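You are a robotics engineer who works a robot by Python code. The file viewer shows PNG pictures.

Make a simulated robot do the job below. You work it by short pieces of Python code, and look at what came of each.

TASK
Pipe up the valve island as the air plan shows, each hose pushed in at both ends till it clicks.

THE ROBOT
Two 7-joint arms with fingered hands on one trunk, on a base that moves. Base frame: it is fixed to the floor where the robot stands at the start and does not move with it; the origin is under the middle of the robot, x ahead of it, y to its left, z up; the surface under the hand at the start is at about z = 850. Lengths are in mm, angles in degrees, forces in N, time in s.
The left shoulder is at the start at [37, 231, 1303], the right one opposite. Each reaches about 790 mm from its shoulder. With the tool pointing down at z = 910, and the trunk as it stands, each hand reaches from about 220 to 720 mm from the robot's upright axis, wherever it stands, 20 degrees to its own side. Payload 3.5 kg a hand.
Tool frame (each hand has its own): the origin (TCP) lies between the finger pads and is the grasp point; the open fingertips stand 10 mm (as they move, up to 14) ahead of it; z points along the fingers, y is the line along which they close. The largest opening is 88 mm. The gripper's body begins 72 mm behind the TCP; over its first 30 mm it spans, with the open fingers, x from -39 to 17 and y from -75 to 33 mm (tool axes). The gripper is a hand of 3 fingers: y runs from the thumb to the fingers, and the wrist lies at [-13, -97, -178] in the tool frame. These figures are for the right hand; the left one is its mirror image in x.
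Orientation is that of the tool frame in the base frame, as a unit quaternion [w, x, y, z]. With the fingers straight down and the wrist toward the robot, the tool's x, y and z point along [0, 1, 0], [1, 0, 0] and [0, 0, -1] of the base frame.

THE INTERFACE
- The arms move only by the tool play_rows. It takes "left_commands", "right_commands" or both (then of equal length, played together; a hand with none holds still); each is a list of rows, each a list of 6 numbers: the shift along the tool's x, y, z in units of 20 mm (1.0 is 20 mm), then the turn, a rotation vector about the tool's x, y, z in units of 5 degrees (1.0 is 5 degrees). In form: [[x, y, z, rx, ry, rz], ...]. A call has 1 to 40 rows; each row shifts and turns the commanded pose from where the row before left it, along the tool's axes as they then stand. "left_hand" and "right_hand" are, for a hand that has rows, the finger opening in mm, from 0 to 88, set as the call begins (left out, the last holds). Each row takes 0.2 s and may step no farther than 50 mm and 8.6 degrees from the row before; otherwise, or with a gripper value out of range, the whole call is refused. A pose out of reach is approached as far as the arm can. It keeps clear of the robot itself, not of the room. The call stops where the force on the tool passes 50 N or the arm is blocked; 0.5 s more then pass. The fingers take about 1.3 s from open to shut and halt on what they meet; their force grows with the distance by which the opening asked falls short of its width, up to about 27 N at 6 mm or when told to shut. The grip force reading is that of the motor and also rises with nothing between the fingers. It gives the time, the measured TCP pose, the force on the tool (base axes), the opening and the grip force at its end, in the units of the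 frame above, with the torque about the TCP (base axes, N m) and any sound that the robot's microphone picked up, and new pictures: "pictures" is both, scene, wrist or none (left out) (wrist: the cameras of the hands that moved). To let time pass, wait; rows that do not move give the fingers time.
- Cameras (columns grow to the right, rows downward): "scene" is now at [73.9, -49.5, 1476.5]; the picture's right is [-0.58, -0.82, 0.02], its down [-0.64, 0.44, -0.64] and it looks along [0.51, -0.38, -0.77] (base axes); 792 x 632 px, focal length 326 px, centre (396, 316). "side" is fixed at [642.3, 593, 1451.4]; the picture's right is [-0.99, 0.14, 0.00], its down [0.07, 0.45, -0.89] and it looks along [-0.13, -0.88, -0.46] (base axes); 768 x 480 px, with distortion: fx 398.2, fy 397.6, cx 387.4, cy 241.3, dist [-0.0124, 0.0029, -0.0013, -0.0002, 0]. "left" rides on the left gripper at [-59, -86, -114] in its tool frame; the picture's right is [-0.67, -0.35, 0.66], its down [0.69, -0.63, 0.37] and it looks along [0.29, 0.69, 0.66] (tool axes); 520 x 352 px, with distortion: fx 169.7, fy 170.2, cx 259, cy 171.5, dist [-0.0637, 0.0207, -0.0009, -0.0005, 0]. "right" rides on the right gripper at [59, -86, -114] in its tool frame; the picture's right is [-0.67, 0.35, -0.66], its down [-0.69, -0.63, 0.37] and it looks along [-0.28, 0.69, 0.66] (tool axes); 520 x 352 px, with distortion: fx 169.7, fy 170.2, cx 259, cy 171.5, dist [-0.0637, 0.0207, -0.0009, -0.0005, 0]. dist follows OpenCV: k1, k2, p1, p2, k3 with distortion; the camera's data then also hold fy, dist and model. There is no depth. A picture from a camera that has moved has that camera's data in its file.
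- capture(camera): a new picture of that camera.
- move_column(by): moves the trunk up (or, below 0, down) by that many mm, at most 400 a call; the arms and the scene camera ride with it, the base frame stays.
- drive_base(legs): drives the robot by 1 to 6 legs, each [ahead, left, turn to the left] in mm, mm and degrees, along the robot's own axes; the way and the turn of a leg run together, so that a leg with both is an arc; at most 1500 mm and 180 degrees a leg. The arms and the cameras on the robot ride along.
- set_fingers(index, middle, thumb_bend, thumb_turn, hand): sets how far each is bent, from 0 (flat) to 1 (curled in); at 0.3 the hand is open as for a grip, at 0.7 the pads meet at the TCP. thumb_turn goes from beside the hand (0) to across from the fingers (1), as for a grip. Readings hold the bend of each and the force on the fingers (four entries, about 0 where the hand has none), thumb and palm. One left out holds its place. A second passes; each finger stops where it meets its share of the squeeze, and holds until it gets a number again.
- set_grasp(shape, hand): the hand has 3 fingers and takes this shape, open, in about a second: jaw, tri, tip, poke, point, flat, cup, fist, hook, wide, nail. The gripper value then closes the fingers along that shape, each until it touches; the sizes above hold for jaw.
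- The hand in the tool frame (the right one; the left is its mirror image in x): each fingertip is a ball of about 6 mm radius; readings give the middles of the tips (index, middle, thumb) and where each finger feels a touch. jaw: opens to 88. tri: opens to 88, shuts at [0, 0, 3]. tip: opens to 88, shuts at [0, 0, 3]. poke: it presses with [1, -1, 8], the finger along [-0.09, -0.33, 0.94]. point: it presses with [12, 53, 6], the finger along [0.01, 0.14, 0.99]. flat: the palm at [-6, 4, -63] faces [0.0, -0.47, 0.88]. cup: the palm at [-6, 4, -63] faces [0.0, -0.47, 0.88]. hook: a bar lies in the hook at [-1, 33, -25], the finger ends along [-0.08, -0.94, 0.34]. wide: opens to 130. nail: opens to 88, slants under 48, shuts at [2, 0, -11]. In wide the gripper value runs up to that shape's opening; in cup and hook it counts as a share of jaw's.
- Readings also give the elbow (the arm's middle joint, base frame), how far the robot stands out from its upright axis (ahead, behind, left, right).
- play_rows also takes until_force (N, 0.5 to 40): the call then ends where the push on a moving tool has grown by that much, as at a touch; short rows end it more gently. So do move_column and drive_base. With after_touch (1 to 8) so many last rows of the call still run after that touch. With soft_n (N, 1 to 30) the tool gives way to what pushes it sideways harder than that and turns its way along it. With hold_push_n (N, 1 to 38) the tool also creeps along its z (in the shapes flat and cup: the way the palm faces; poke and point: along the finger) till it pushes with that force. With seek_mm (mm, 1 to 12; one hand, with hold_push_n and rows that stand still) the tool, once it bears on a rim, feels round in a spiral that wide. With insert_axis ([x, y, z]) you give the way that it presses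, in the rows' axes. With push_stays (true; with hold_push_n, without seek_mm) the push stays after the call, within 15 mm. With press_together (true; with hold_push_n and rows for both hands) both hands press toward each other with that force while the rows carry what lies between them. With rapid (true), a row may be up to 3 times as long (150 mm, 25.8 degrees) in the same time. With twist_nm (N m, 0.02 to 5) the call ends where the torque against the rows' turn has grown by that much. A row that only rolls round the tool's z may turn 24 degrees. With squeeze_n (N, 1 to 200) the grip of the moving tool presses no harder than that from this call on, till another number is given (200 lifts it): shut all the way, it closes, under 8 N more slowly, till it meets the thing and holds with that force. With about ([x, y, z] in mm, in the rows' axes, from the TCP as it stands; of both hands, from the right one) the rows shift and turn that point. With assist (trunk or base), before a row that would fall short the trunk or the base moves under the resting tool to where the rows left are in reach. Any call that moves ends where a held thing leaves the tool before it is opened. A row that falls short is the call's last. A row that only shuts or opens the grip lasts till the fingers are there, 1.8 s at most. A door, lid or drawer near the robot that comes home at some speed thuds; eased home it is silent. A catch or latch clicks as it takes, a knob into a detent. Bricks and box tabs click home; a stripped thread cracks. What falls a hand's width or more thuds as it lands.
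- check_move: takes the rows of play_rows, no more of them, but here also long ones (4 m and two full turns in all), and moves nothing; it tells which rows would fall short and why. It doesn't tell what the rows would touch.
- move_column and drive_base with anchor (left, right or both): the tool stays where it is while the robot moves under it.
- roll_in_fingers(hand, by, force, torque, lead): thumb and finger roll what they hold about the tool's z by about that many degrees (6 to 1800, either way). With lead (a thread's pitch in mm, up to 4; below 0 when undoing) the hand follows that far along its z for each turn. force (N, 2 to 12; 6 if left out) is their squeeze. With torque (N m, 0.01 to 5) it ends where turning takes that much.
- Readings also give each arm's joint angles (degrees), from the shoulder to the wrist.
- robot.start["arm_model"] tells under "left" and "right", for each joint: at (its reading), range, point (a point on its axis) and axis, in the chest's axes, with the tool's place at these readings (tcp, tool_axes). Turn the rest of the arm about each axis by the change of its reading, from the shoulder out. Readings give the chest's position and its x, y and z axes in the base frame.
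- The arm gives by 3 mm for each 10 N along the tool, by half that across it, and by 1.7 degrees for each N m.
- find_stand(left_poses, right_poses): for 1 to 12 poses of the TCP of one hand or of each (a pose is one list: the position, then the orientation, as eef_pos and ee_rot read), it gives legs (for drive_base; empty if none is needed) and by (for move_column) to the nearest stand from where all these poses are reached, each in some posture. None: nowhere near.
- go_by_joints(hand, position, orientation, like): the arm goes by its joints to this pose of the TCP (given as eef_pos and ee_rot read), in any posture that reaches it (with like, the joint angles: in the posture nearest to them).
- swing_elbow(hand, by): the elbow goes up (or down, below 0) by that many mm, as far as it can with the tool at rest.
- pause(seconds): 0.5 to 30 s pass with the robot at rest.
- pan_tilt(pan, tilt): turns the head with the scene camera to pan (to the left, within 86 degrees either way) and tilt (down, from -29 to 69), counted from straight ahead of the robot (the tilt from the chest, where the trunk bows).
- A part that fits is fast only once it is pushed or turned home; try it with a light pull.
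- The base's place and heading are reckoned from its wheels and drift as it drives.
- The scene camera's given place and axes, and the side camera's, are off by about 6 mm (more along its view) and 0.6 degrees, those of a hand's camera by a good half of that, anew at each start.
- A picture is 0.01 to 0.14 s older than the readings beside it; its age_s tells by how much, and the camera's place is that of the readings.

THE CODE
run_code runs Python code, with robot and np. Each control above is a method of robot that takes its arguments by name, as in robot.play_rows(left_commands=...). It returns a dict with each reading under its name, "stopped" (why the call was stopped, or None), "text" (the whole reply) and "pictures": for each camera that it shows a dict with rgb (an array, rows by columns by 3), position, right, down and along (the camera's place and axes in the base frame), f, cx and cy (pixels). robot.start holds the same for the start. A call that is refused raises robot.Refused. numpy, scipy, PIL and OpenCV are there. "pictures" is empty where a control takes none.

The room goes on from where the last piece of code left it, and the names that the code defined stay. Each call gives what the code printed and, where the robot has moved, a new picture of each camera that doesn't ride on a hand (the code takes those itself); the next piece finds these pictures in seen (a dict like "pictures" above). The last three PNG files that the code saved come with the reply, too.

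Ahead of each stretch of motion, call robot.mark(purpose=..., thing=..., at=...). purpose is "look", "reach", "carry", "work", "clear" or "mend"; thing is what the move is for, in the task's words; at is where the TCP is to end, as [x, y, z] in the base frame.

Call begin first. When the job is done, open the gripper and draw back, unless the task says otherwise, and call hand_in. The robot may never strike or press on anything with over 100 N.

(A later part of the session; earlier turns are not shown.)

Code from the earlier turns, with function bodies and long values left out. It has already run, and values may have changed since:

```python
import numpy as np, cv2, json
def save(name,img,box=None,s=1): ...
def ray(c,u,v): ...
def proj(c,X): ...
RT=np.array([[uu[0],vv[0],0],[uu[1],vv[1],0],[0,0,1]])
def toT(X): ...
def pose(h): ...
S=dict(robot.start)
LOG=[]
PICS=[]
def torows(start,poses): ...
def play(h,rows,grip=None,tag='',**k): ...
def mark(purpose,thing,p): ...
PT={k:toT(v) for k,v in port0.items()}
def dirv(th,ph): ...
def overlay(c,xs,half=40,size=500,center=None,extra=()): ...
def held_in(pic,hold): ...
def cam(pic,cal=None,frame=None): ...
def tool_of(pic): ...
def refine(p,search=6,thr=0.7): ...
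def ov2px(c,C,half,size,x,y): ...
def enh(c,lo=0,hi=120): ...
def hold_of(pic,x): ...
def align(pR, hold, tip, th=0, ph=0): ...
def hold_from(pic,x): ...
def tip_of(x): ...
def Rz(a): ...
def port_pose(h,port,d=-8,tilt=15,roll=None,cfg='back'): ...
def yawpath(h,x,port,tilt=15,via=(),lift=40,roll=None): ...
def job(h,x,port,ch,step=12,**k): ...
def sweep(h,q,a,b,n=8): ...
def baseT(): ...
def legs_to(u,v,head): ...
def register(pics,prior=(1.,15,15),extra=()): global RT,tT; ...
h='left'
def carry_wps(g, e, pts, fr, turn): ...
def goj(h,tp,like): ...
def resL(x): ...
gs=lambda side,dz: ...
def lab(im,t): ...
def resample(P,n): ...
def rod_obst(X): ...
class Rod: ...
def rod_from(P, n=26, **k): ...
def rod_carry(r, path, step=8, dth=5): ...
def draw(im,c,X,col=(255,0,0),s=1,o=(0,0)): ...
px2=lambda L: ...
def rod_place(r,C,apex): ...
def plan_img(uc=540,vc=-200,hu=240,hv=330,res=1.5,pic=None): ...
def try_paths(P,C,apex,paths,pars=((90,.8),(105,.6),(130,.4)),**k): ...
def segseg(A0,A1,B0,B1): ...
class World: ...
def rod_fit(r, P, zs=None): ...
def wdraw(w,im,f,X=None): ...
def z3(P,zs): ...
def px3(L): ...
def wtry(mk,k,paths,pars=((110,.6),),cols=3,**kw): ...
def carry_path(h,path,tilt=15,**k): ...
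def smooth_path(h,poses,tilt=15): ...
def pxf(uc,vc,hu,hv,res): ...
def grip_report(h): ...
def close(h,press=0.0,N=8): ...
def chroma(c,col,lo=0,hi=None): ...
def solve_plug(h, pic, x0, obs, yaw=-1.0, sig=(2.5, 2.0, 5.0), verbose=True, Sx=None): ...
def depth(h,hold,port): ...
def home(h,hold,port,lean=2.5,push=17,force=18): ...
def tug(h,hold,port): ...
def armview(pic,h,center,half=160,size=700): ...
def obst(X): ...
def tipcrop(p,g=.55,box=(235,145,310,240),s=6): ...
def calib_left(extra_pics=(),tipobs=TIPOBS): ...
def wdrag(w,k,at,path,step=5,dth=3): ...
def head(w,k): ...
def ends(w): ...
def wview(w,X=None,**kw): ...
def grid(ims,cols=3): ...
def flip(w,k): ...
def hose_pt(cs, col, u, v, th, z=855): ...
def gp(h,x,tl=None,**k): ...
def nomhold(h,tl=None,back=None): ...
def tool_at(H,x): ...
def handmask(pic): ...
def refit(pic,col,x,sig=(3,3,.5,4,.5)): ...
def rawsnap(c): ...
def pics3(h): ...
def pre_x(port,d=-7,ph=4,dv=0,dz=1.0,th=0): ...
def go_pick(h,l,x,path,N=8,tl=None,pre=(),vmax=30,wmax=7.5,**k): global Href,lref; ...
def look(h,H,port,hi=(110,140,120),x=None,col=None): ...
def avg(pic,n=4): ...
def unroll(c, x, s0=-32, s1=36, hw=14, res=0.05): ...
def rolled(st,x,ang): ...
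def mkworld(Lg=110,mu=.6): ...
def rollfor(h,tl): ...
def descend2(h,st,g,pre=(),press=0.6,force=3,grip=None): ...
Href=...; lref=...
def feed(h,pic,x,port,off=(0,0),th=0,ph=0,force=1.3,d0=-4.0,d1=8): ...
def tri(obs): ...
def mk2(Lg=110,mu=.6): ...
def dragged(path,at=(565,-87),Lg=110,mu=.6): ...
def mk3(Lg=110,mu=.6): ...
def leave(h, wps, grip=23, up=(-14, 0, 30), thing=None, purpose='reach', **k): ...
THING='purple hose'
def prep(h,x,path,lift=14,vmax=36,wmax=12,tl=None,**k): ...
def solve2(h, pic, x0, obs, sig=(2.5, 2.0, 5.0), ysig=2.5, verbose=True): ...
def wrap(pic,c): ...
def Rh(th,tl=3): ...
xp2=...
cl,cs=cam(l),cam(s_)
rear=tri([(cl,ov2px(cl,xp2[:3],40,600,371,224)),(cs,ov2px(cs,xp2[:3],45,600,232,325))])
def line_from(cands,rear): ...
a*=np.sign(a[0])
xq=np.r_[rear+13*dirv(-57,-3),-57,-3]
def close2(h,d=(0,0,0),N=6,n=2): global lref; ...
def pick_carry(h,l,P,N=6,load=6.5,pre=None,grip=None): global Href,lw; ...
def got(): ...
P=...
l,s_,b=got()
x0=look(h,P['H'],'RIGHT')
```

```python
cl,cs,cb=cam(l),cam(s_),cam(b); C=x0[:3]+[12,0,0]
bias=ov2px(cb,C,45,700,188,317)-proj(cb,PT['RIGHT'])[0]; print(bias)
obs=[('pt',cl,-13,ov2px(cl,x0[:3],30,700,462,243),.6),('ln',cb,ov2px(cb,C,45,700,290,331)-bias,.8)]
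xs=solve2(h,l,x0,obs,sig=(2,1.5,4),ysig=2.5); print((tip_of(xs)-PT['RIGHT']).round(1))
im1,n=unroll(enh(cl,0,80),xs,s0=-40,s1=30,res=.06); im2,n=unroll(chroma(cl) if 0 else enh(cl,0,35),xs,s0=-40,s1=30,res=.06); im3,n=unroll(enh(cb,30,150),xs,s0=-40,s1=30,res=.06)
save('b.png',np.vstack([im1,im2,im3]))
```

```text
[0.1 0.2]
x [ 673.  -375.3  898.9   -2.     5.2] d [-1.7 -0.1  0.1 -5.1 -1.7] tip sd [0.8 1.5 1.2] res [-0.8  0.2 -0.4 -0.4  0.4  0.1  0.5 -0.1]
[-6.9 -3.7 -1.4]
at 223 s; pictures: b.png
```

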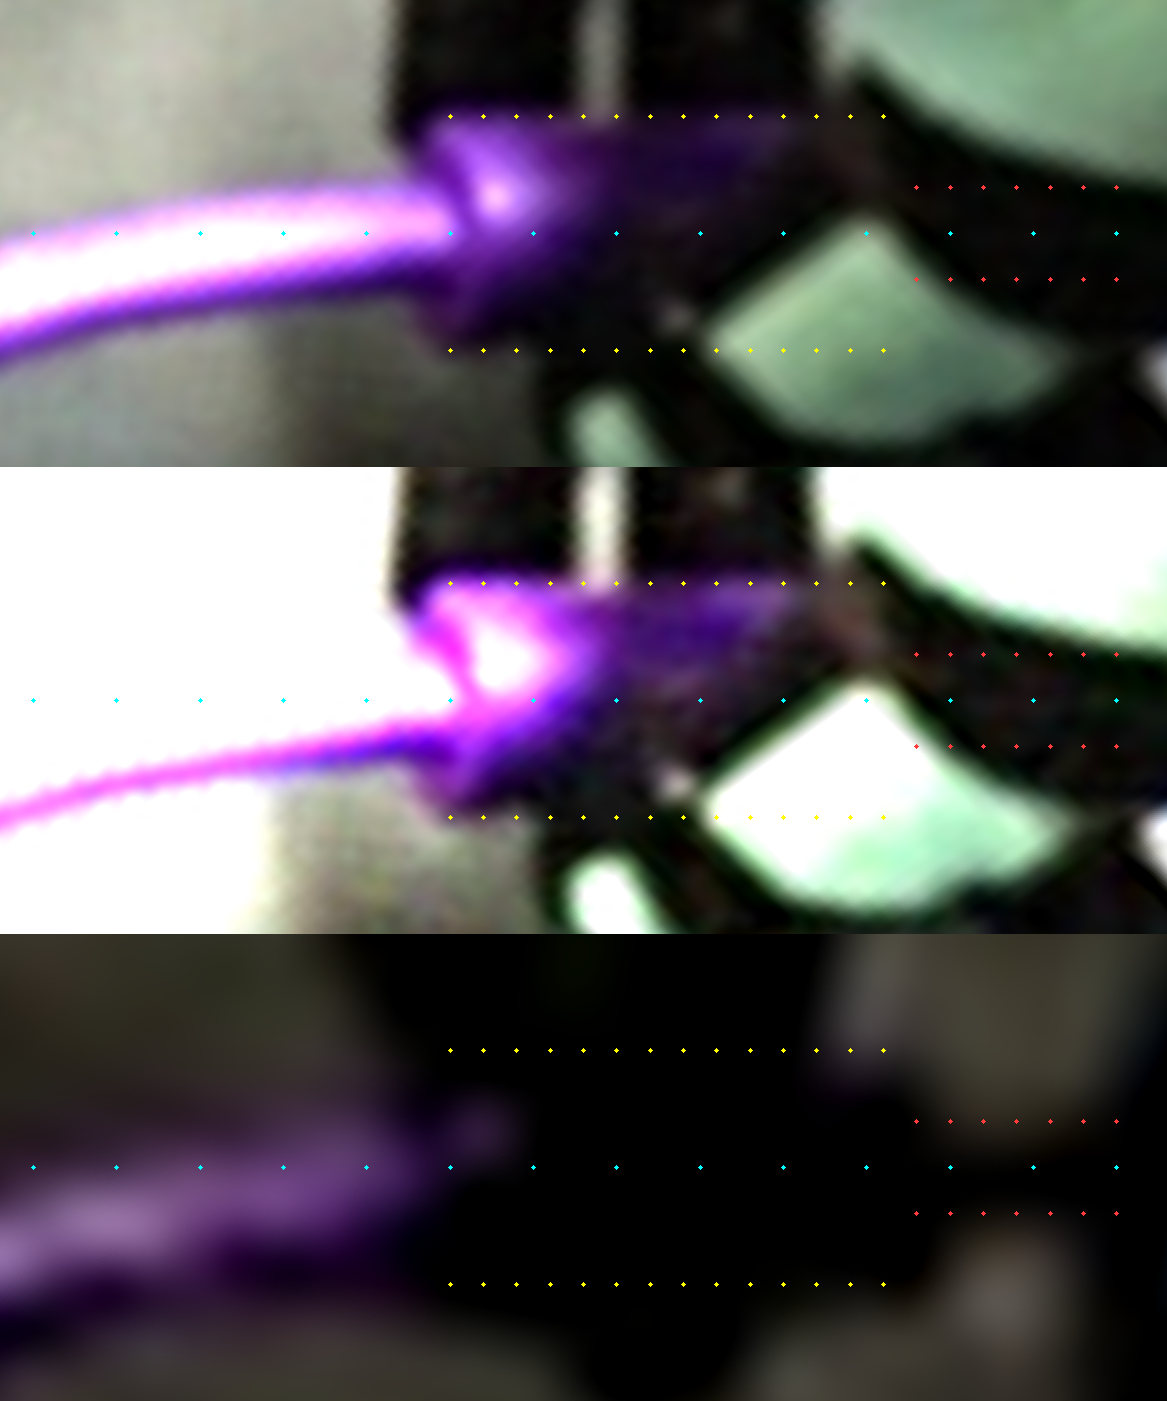

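```python
def feed(h,pic,x,port,off=(0,0),th=0,ph=0,force=2.2,d0=-3.5,d1=9):
    global lw
    hold=hold_of(pic,x); st=tool_of(pic); dd=(tip_of(x)-PT[port])[0]
    ds=[min(d0-.8,(dd+d0)/2),d0]+list(np.arange(d0+1.4,3.6,1.15))+list(np.arange(4.5,d1+.01,1.5))
    poses=[align(st,hold,PT[port]+[d,off[0],off[1]],th,ph) for d in ds]
    r=play(h,torows(st,poses),until_force=force,pictures='wrist'); lw=wrap(r['pictures'][h],h); refine(lw); d=tip_of(held_in(lw,hold))-PT[port]; print('  tip at',d.round(1),S.get('heard'),'rows',np.round(ds,1).tolist()); grip_report(h); return hold,d
mark('work','purple hose into FANNER RIGHT',PT['RIGHT']-[14,0,0])
hold,d=feed(h,l,xs,'RIGHT',off=(.2,0),th=-.5,ph=4)
```

```text
left T [ 673.7 -374.1  901.6] q [  51.   53.  -44.   65. -115.   55.  134.] elbow [ 491.  -33. 1114.] F [-1.9  0.3 -1.2] w 7.8 gf 6.2 t 225.2
  STOPPED stopped in row 6 (left hand): the force on the tool changed by as much as was asked; the commanded pose now lies on the row's line, as far along as the tool got
   {'left_touch': [[-5.0, 6.7, 3.2], [9.5, 6.4, 4.0], [-1.5, -6.5, 3.6]], "left joints allow a turn about the tool's z of": [40.0, -20.0], 'stopped in row 6 (left hand)': "the force on the tool changed by as much as was asked; the commanded pose now lies on the row's line, as far along as the tool got"}
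  tip at [-1.6 -0.2 -1.1] None rows [-5.2, -3.5, -2.1, -1.0, 0.2, 1.3, 2.5, 4.5, 6.0, 7.5, 9.0]
  F [3.5, 3.8, 6.9] tips [[-5.1, 11.4, 2.5], [8.7, 11.7, 3.7], [-1.0, -11.4, 2.7]] touch-tip [[0.1, -4.7, 0.7], [0.8, -5.3, 0.3], [-0.5, 4.9, 0.9]]
at 225 s; pictures: scene, side
```

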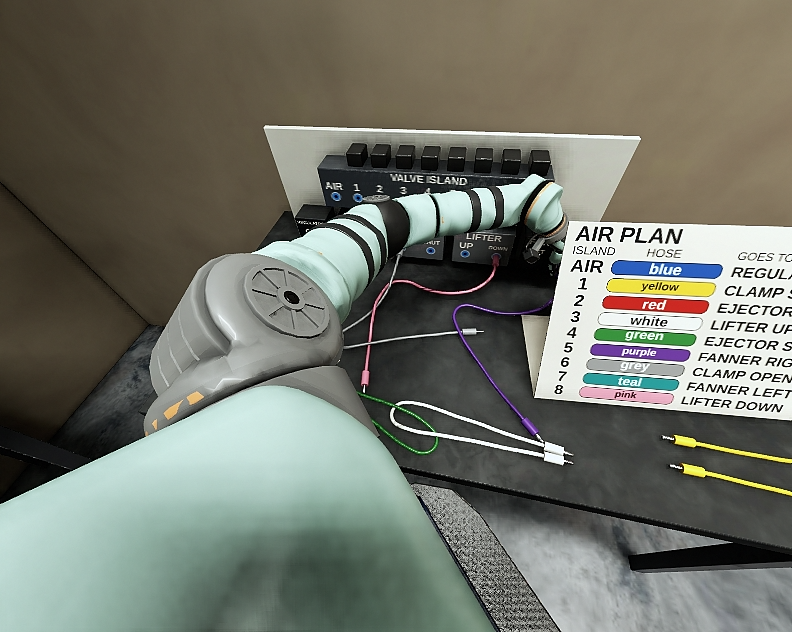

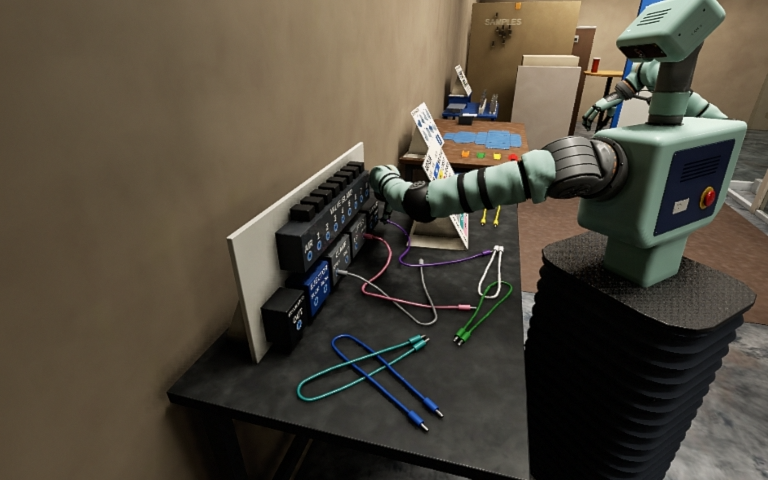

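```python
l,s_,b=got(); x0=look(h,hold,'RIGHT')
```

```text
nominal [ 678.3 -372.4  899.7   -0.7    4.3] tip [-1.6 -0.2 -1.1]
at 225 s; pictures: a.png, b.png
```

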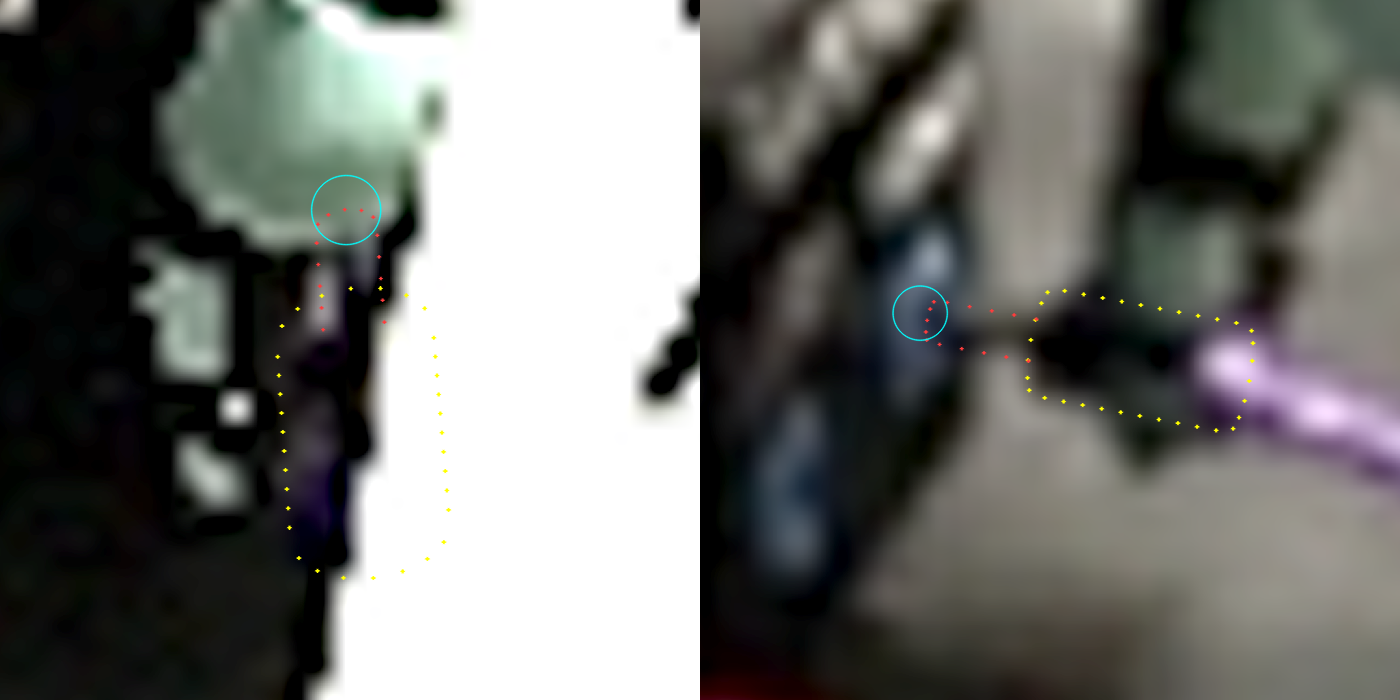

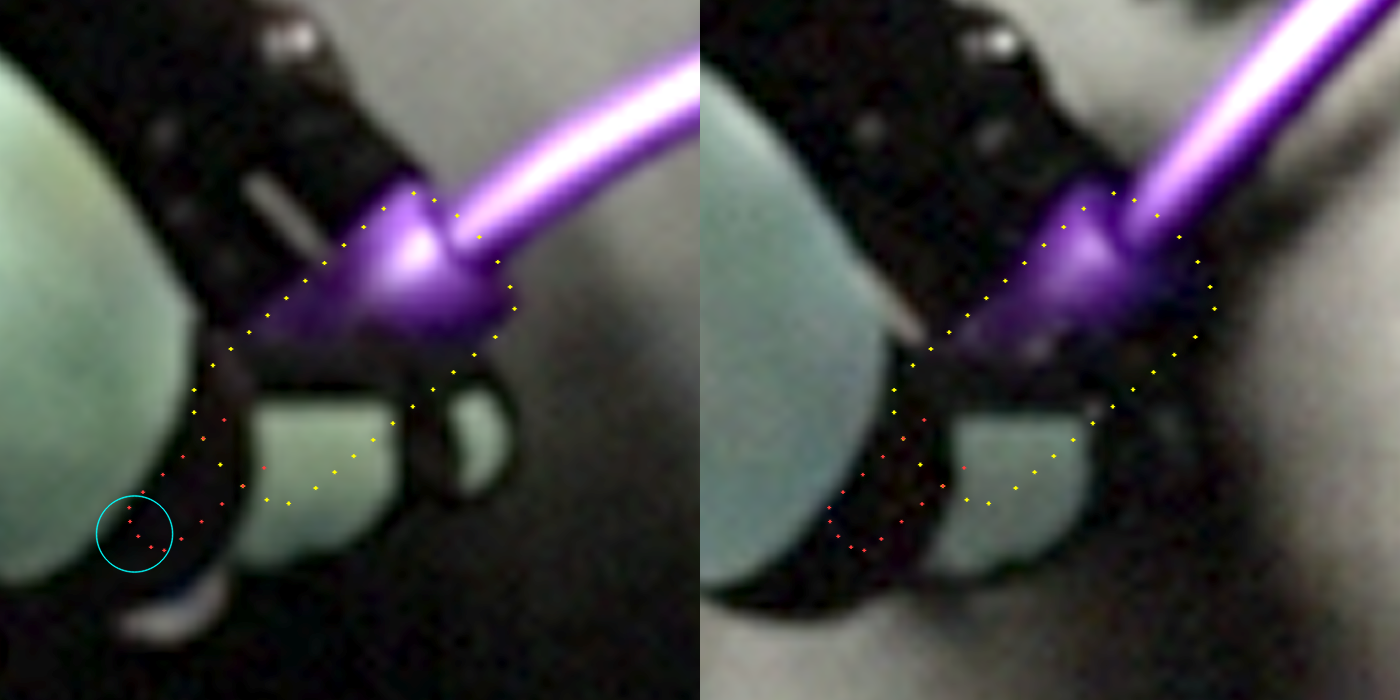

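```python
def steps(h,ds):
    R=pose(h)[1]; return [[float(x) for x in R.T@np.array(d,float)/20]+[0,0,0] for d in ds]
def poke(h,hold,port,dv,dz,back=1.6,n=8,force=2.2):
    global lw
    r=play(h,steps(h,[(-back,dv*.4,dz*.4),(0,dv*.6,dz*.6)]+[(1.3,0,0)]*3+[(1.6,0,0)]*(n-3)),until_force=force,pictures='wrist'); lw=wrap(r['pictures'][h],h); refine(lw)
    d=tip_of(held_in(lw,hold))-PT[port]; print('  tip at',d.round(1),S.get('heard')); grip_report(h); return d
d=poke(h,hold,'RIGHT',0.8,2.2)
```

```text
left T [ 673.2 -372.1  903.8] q [  51.   54.  -44.   66. -116.   56.  135.] elbow [ 493.  -33. 1114.] F [-3.  -0.7  0.2] w 7.8 gf 5.9 t 226.6
  STOPPED stopped in row 5 (left hand): the force on the tool changed by as much as was asked; the commanded pose now lies on the row's line, as far along as the tool got
   {'left_touch': [[-4.7, 7.0, 3.8], [9.5, 5.0, 3.6], [-0.5, -7.4, 2.8]], "left joints allow a turn about the tool's z of": [40.0, -20.0], 'stopped in row 5 (left hand)': "the force on the tool changed by as much as was asked; the commanded pose now lies on the row's line, as far along as the tool got"}
  tip at [-1.7  1.1  1.5] None
  F [3.4, 3.7, 7.3] tips [[-5.1, 11.4, 2.5], [9.1, 10.4, 4.2], [0.5, -11.8, 3.0]] touch-tip [[0.4, -4.4, 1.3], [0.4, -5.4, -0.6], [-1.0, 4.4, -0.2]]
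at 227 s; pictures: scene, side
```

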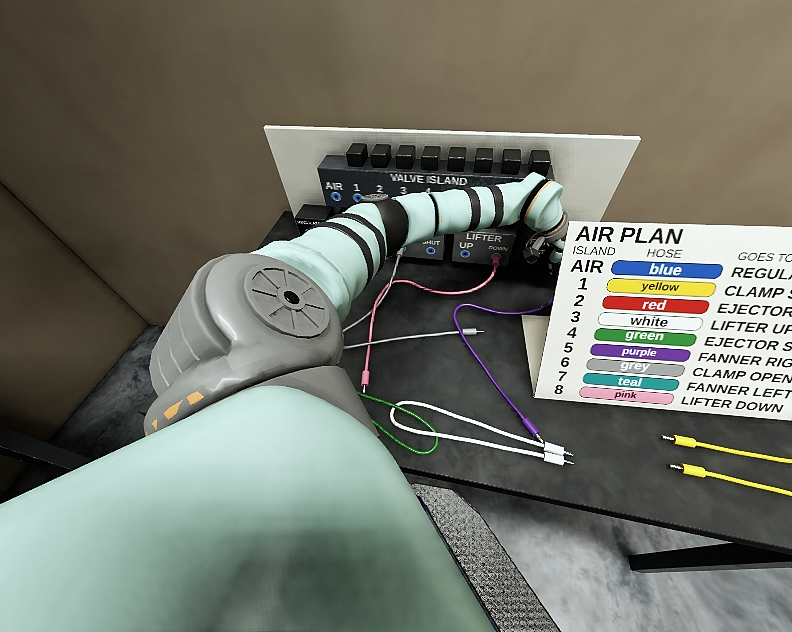

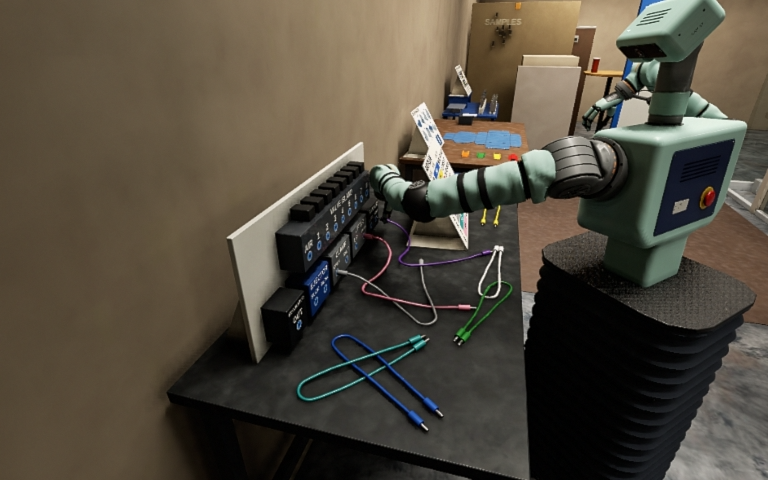

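```python
l,s_,b=got(); x0=look(h,hold,'RIGHT')
```

```text
nominal [ 678.2 -371.2  902.2   -0.7    4.3] tip [-1.7  1.1  1.5]
at 227 s; pictures: a.png, b.png
```

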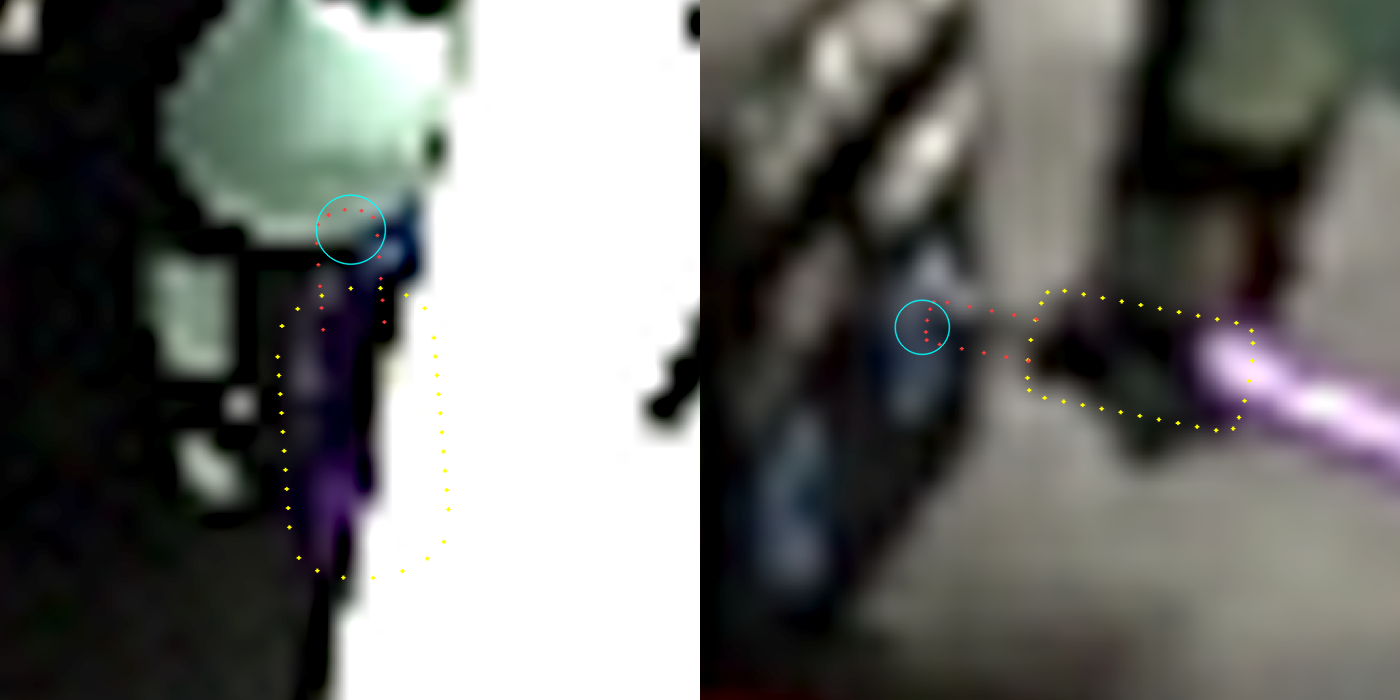

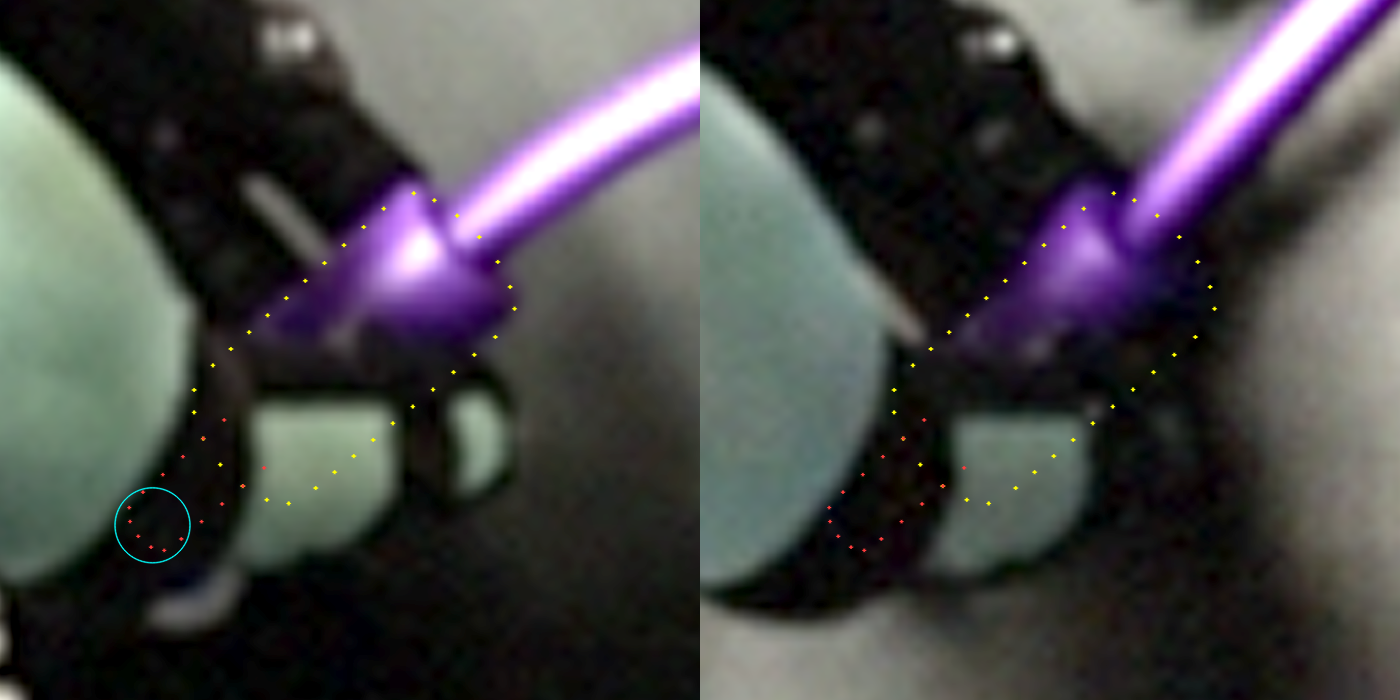

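```python
def sweep(h,hold,port,dv,dz,n=7,N=1.5):
    global lw
    R=pose(h)[1]; r=play(h,steps(h,[(0,dv/n,dz/n)]*n),hold_push_n=N,insert_axis=[float(v) for v in R.T@[1,0,0]],pictures='wrist'); lw=wrap(r['pictures'][h],h); refine(lw)
    d=tip_of(held_in(lw,hold))-PT[port]; print('  tip at',d.round(1),S.get('heard')); grip_report(h); return d
d=sweep(h,hold,'RIGHT',-2.7,-2.9)
```

```text
left T [ 673.5 -374.7  901.8] q [  52.   53.  -44.   65. -116.   55.  134.] elbow [ 489.  -38. 1115.] F [-0.4  1.4 -0.8] w 7.4 gf 5.7 t 228.4
   {'left_touch': [[-5.6, 5.6, 3.4], [10.3, 6.2, 3.5], [1.1, -7.6, 2.6]], "left joints allow a turn about the tool's z of": [40.0, -20.0]}
  tip at [-2.2 -2.1 -0.8] None
  F [2.8, 3.4, 6.7] tips [[-4.9, 9.6, 3.3], [9.1, 10.5, 2.5], [1.0, -12.1, 3.5]] touch-tip [[-0.7, -4.0, 0.1], [1.2, -4.3, 1.0], [0.1, 4.5, -0.9]]
at 228 s; pictures: scene, side
```

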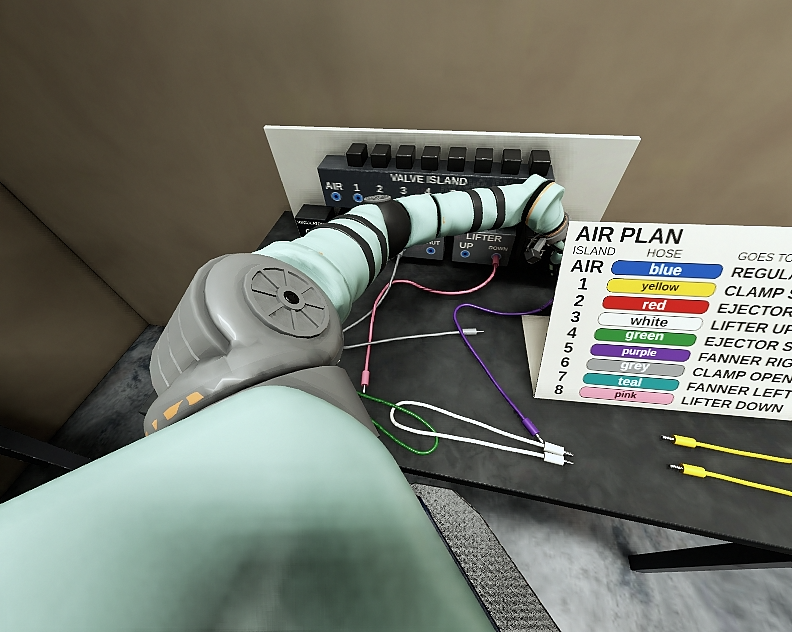

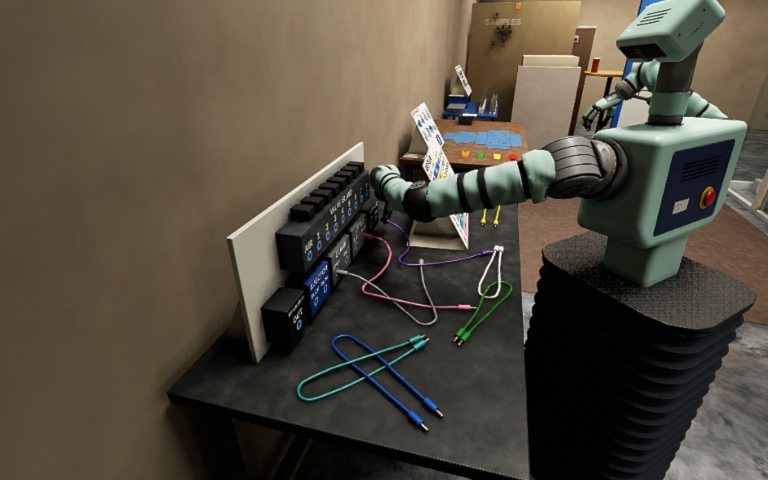

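```python
l,s_,b=got(); x0=look(h,hold,'RIGHT')
```

```text
nominal [ 677.7 -374.3  899.9   -0.6    4.4] tip [-2.2 -2.1 -0.8]
at 228 s; pictures: a.png, b.png
```

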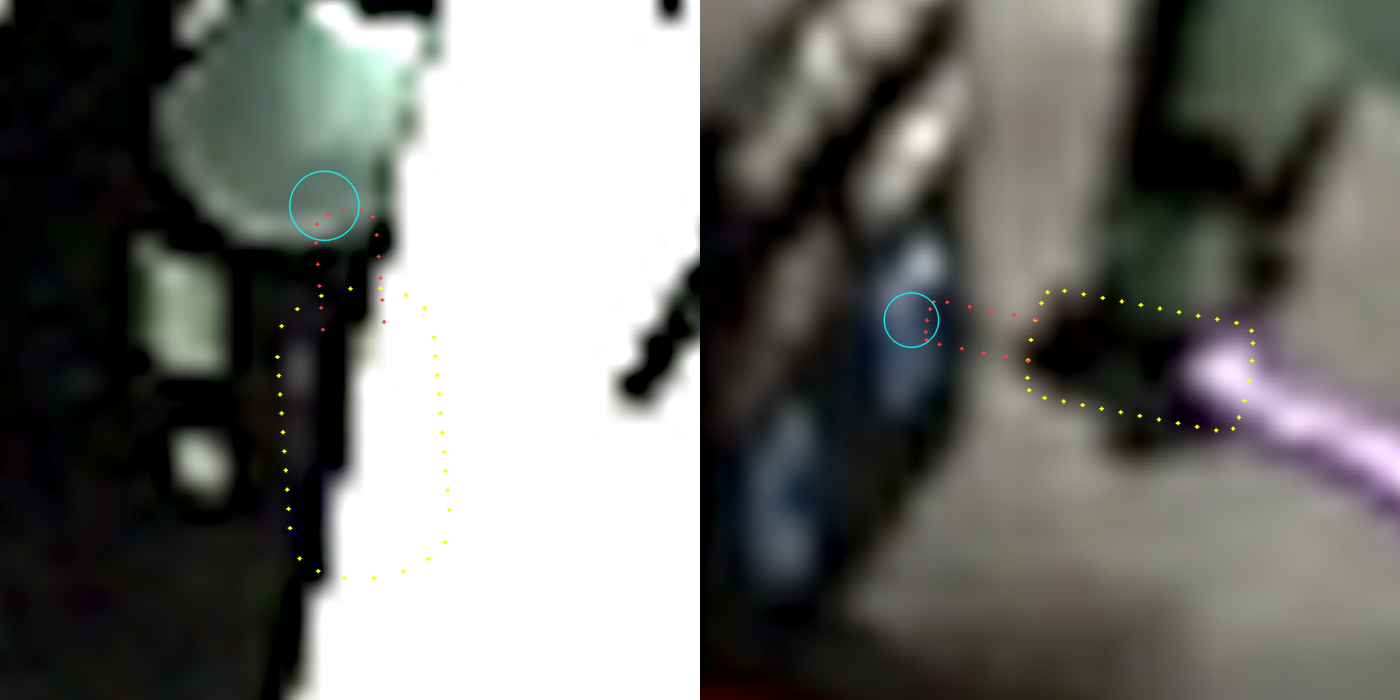

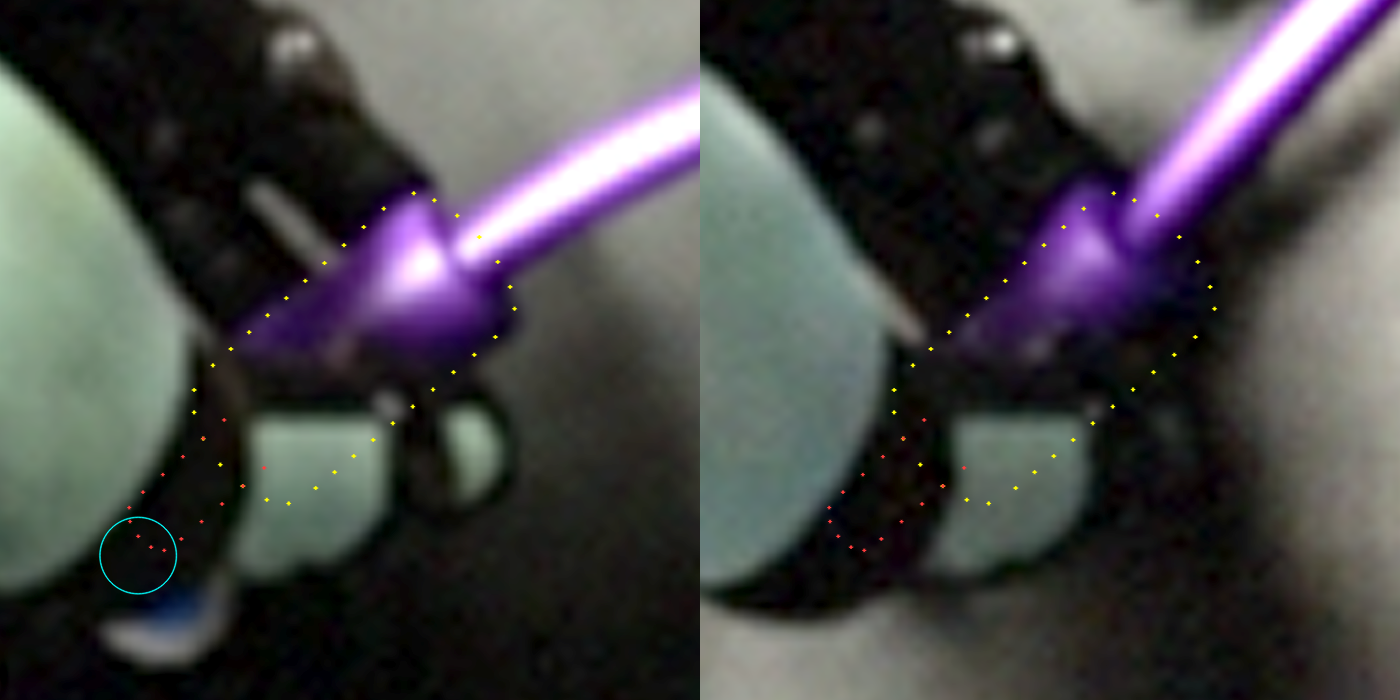

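```python
for e in LOG[-5:]:
    s=e[-1]; print(s['t'],(np.array(s['left_ft_force'])@RT).round(1),(np.array(s['left_moment'])@RT).round(3),toT(s['left_eef_pos']).round(1),s.get('left_mean force'))
cl=cam(l)
def ring(c,port,im,C,half,size,rs=(3.5,7,10),du=0):
    pc=proj(c,C)[0]; hp=half*c['f']/((C-c['position'])@c['along']); s=size/(2*hp); im=np.ascontiguousarray(im)
    for r in rs:
        a=np.linspace(0,2*np.pi,25); X=PT[port]+np.c_[du+0*a,r*np.cos(a),r*np.sin(a)]
        for p in (proj(c,X)-pc)*s+size/2: cv2.circle(im,(int(p[0]),int(p[1])),2,(255,0,255),-1)
    return im
ims=[]
for pic in [p for p in PICS if p['cam']=='left'][-4:]:
    c=cam(pic); row=[]
    for port in ('RIGHT','LEFT'):
        row.append(ring(c,port,overlay(enh(c,0,140),[],18,400,center=PT[port]),PT[port],18,400))
    ims.append(np.vstack(row))
save('a.png',np.hstack(ims))
```

```text
220.9 [2.3 1.4 5.9] [ 0.  -0.1 -0. ] [ 555.9 -231.1  860.2] [2.18, 0.48, 5.59]
223.2 [ 0.4 -0.2 -0.6] [-0.  0. -0.] [ 669.2 -375.7  900.9] None
225.2 [-1.9  0.3 -1.2] [-0.  -0.  -0.1] [ 673.7 -374.1  901.6] None
226.6 [-3.  -0.7  0.2] [-0.  0. -0.] [ 673.2 -372.1  903.8] None
228.4 [-0.4  1.4 -0.8] [ 0. -0. -0.] [ 673.5 -374.7  901.8] None
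at 228 s; pictures: a.png
```

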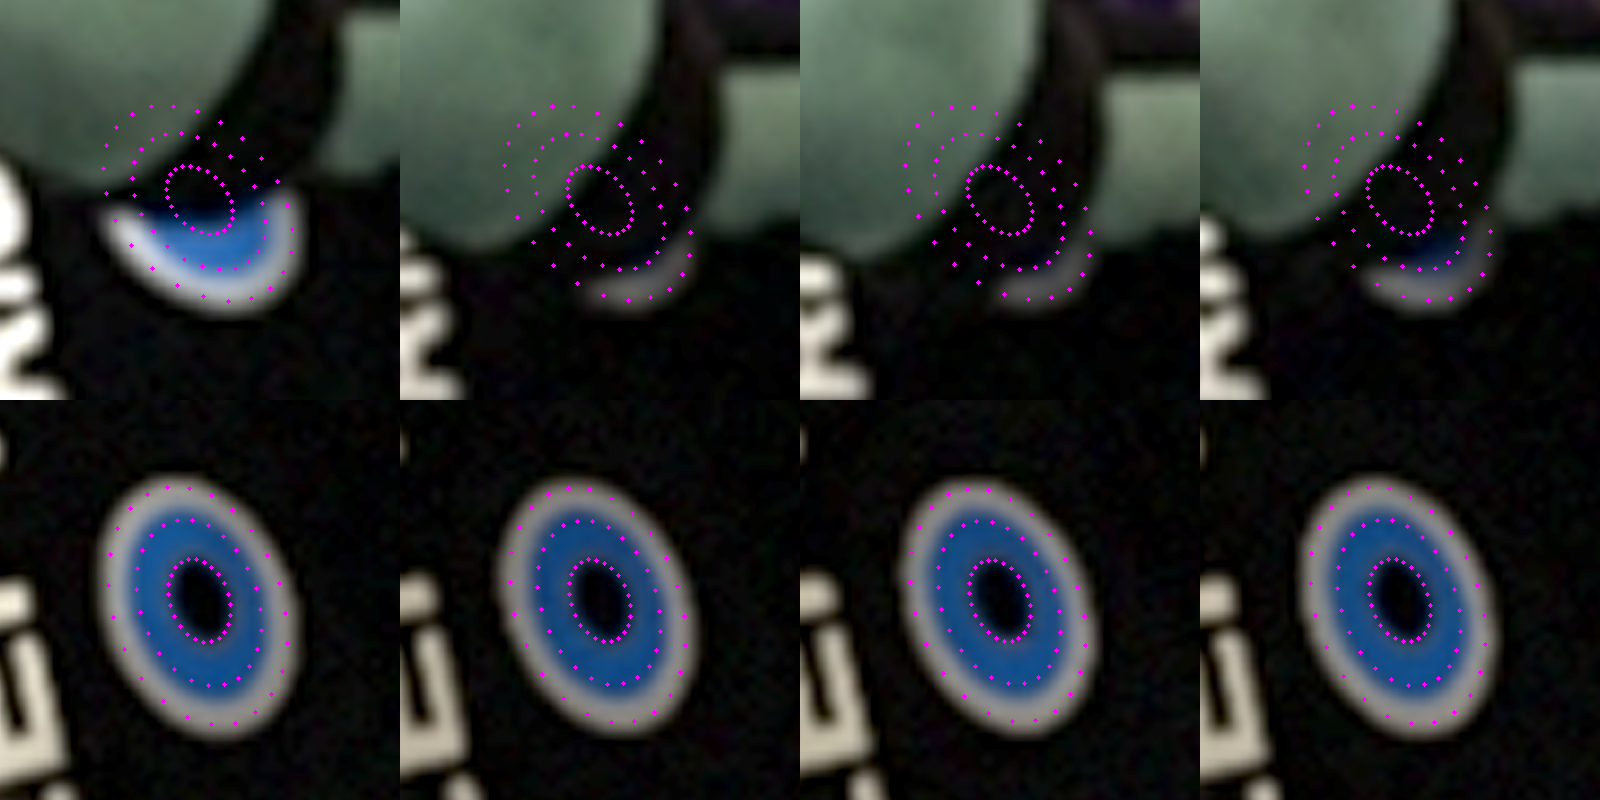

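```python
for e in LOG[-5:]:
    s=e[-1]; print(s['t'],(np.array(s['left_ft_force'])@RT).round(1).tolist(),(np.array(s['left_moment'])@RT*1000).round().tolist())
sd=[p for p in PICS if p['cam']=='side'][-4:]
ims=[]
for pic in sd:
    c=cam(pic); pc=proj(c,PT['RIGHT'])[0]; x,y=int(pc[0]),int(pc[1]); im=pic['rgb'][y-9:y+11,x-7:x+21]
    ims.append(cv2.resize(np.clip(im.astype(float)*1.7,0,255).astype(np.uint8),None,fx=16,fy=16,interpolation=cv2.INTER_NEAREST))
print(pc,x,y)
save('a.png',np.vstack([np.hstack(ims[:2]),np.hstack(ims[2:])]))
```

```text
220.9 [2.3, 1.4, 5.9] [46.0, -78.0, -30.0]
223.2 [0.4, -0.2, -0.6] [-16.0, 37.0, -40.0]
225.2 [-1.9, 0.3, -1.2] [-6.0, -36.0, -60.0]
226.6 [-3.0, -0.7, 0.2] [-13.0, 5.0, -20.0]
228.4 [-0.4, 1.4, -0.8] [44.0, -24.0, -20.0]
[375.5 218.1] 375 218
at 228 s; pictures: a.png
```

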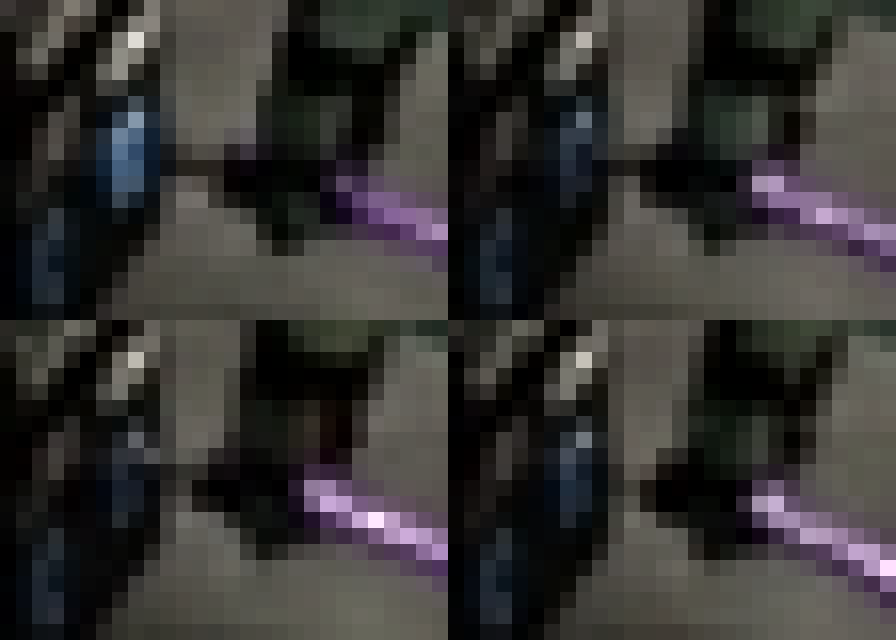

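```python
def push(h,hold,port,n=7,step=1.4,force=3,first=(0,0,0)):
    global lw
    r=play(h,steps(h,[np.array(first)+(step,0,0)]+[(step,0,0)]*(n-1)),until_force=force,pictures='wrist'); lw=wrap(r['pictures'][h],h); refine(lw)
    d=tip_of(held_in(lw,hold))-PT[port]; print('  tip at',d.round(1),S.get('heard'),(np.array(S[h+'_moment'])@RT*1000).round().tolist()); grip_report(h); return d
d=push(h,hold,'RIGHT',first=(-.6,.5,.3))
refine(lw); x0=held_in(lw,hold)
save('b.png',np.hstack([overlay(enh(cam(lw),0,110),[x0],30,700,center=x0[:3],extra=[(PT['RIGHT'],3.5)])]))
```

```text
left T [ 673.9 -374.3  901.7] q [  52.   53.  -44.   65. -116.   55.  134.] elbow [ 489.  -38. 1115.] F [-2.  -0.2 -0.3] w 7.4 gf 6.3 t 229.7
  STOPPED stopped in row 4 (left hand): the force on the tool changed by as much as was asked; the commanded pose now lies on the row's line, as far along as the tool got
   {'left_touch': [[-4.8, 6.1, 3.8], [10.6, 6.4, 2.9], [-0.2, -7.9, 2.9]], "left joints allow a turn about the tool's z of": [40.0, -20.0], 'stopped in row 4 (left hand)': "the force on the tool changed by as much as was asked; the commanded pose now lies on the row's line, as far along as the tool got"}
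  tip at [-1.4 -1.8 -1.4] None [-9.0, -4.0, -10.0]
  F [2.9, 3.6, 6.8] tips [[-4.9, 9.6, 3.3], [9.1, 10.5, 2.5], [0.1, -12.0, 2.3]] touch-tip [[0.1, -3.5, 0.5], [1.5, -4.1, 0.4], [-0.3, 4.1, 0.6]]
at 230 s; pictures: scene, side, b.png
```

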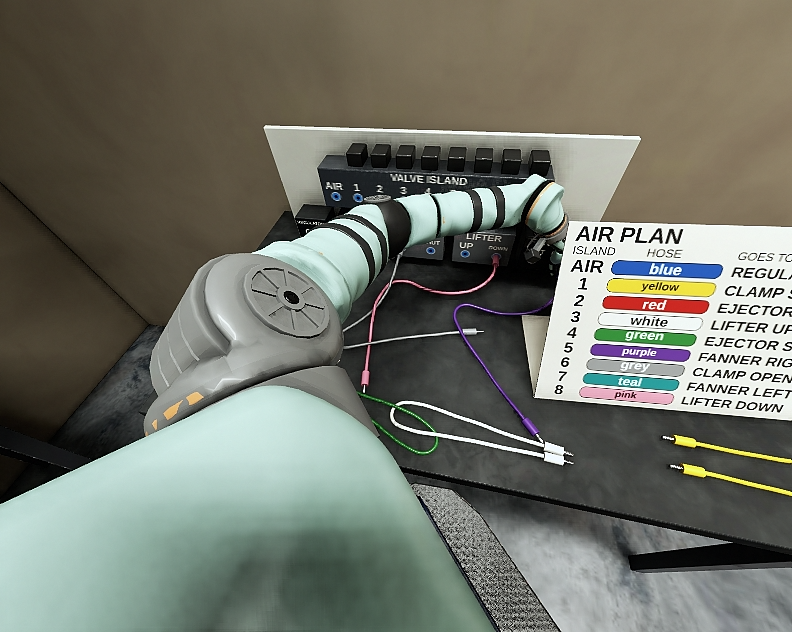

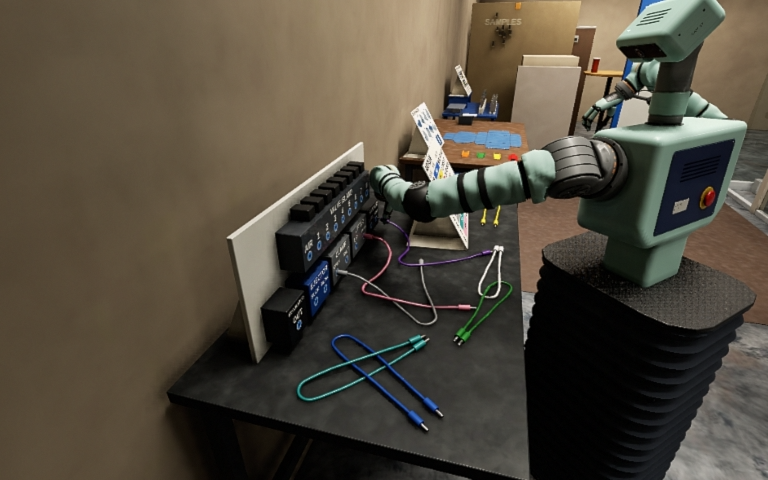

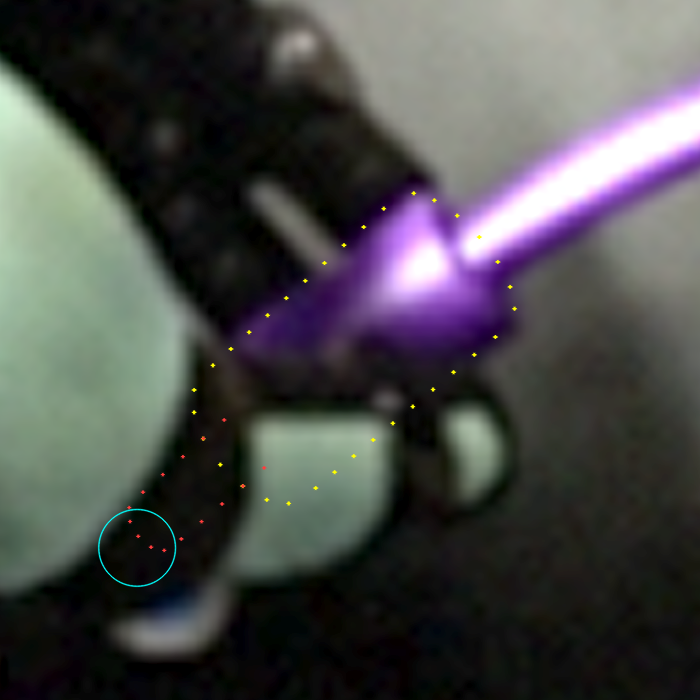

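```python
Ls=[p for p in PICS if p['cam']=='left'][-6:]
print([p['S']['t'] for p in Ls])
ims=[]
for pic in Ls:
    refine(pic); x=held_in(pic,P['H']); im,n=unroll(enh(cam(pic),0,55),x,s0=-24,s1=16,hw=11,res=.07); ims.append(im)
save('a.png',grid(ims,3))
```

```text
[220.9, 223.2, 225.2, 226.6, 228.4, 229.7]
at 230 s; pictures: a.png
```

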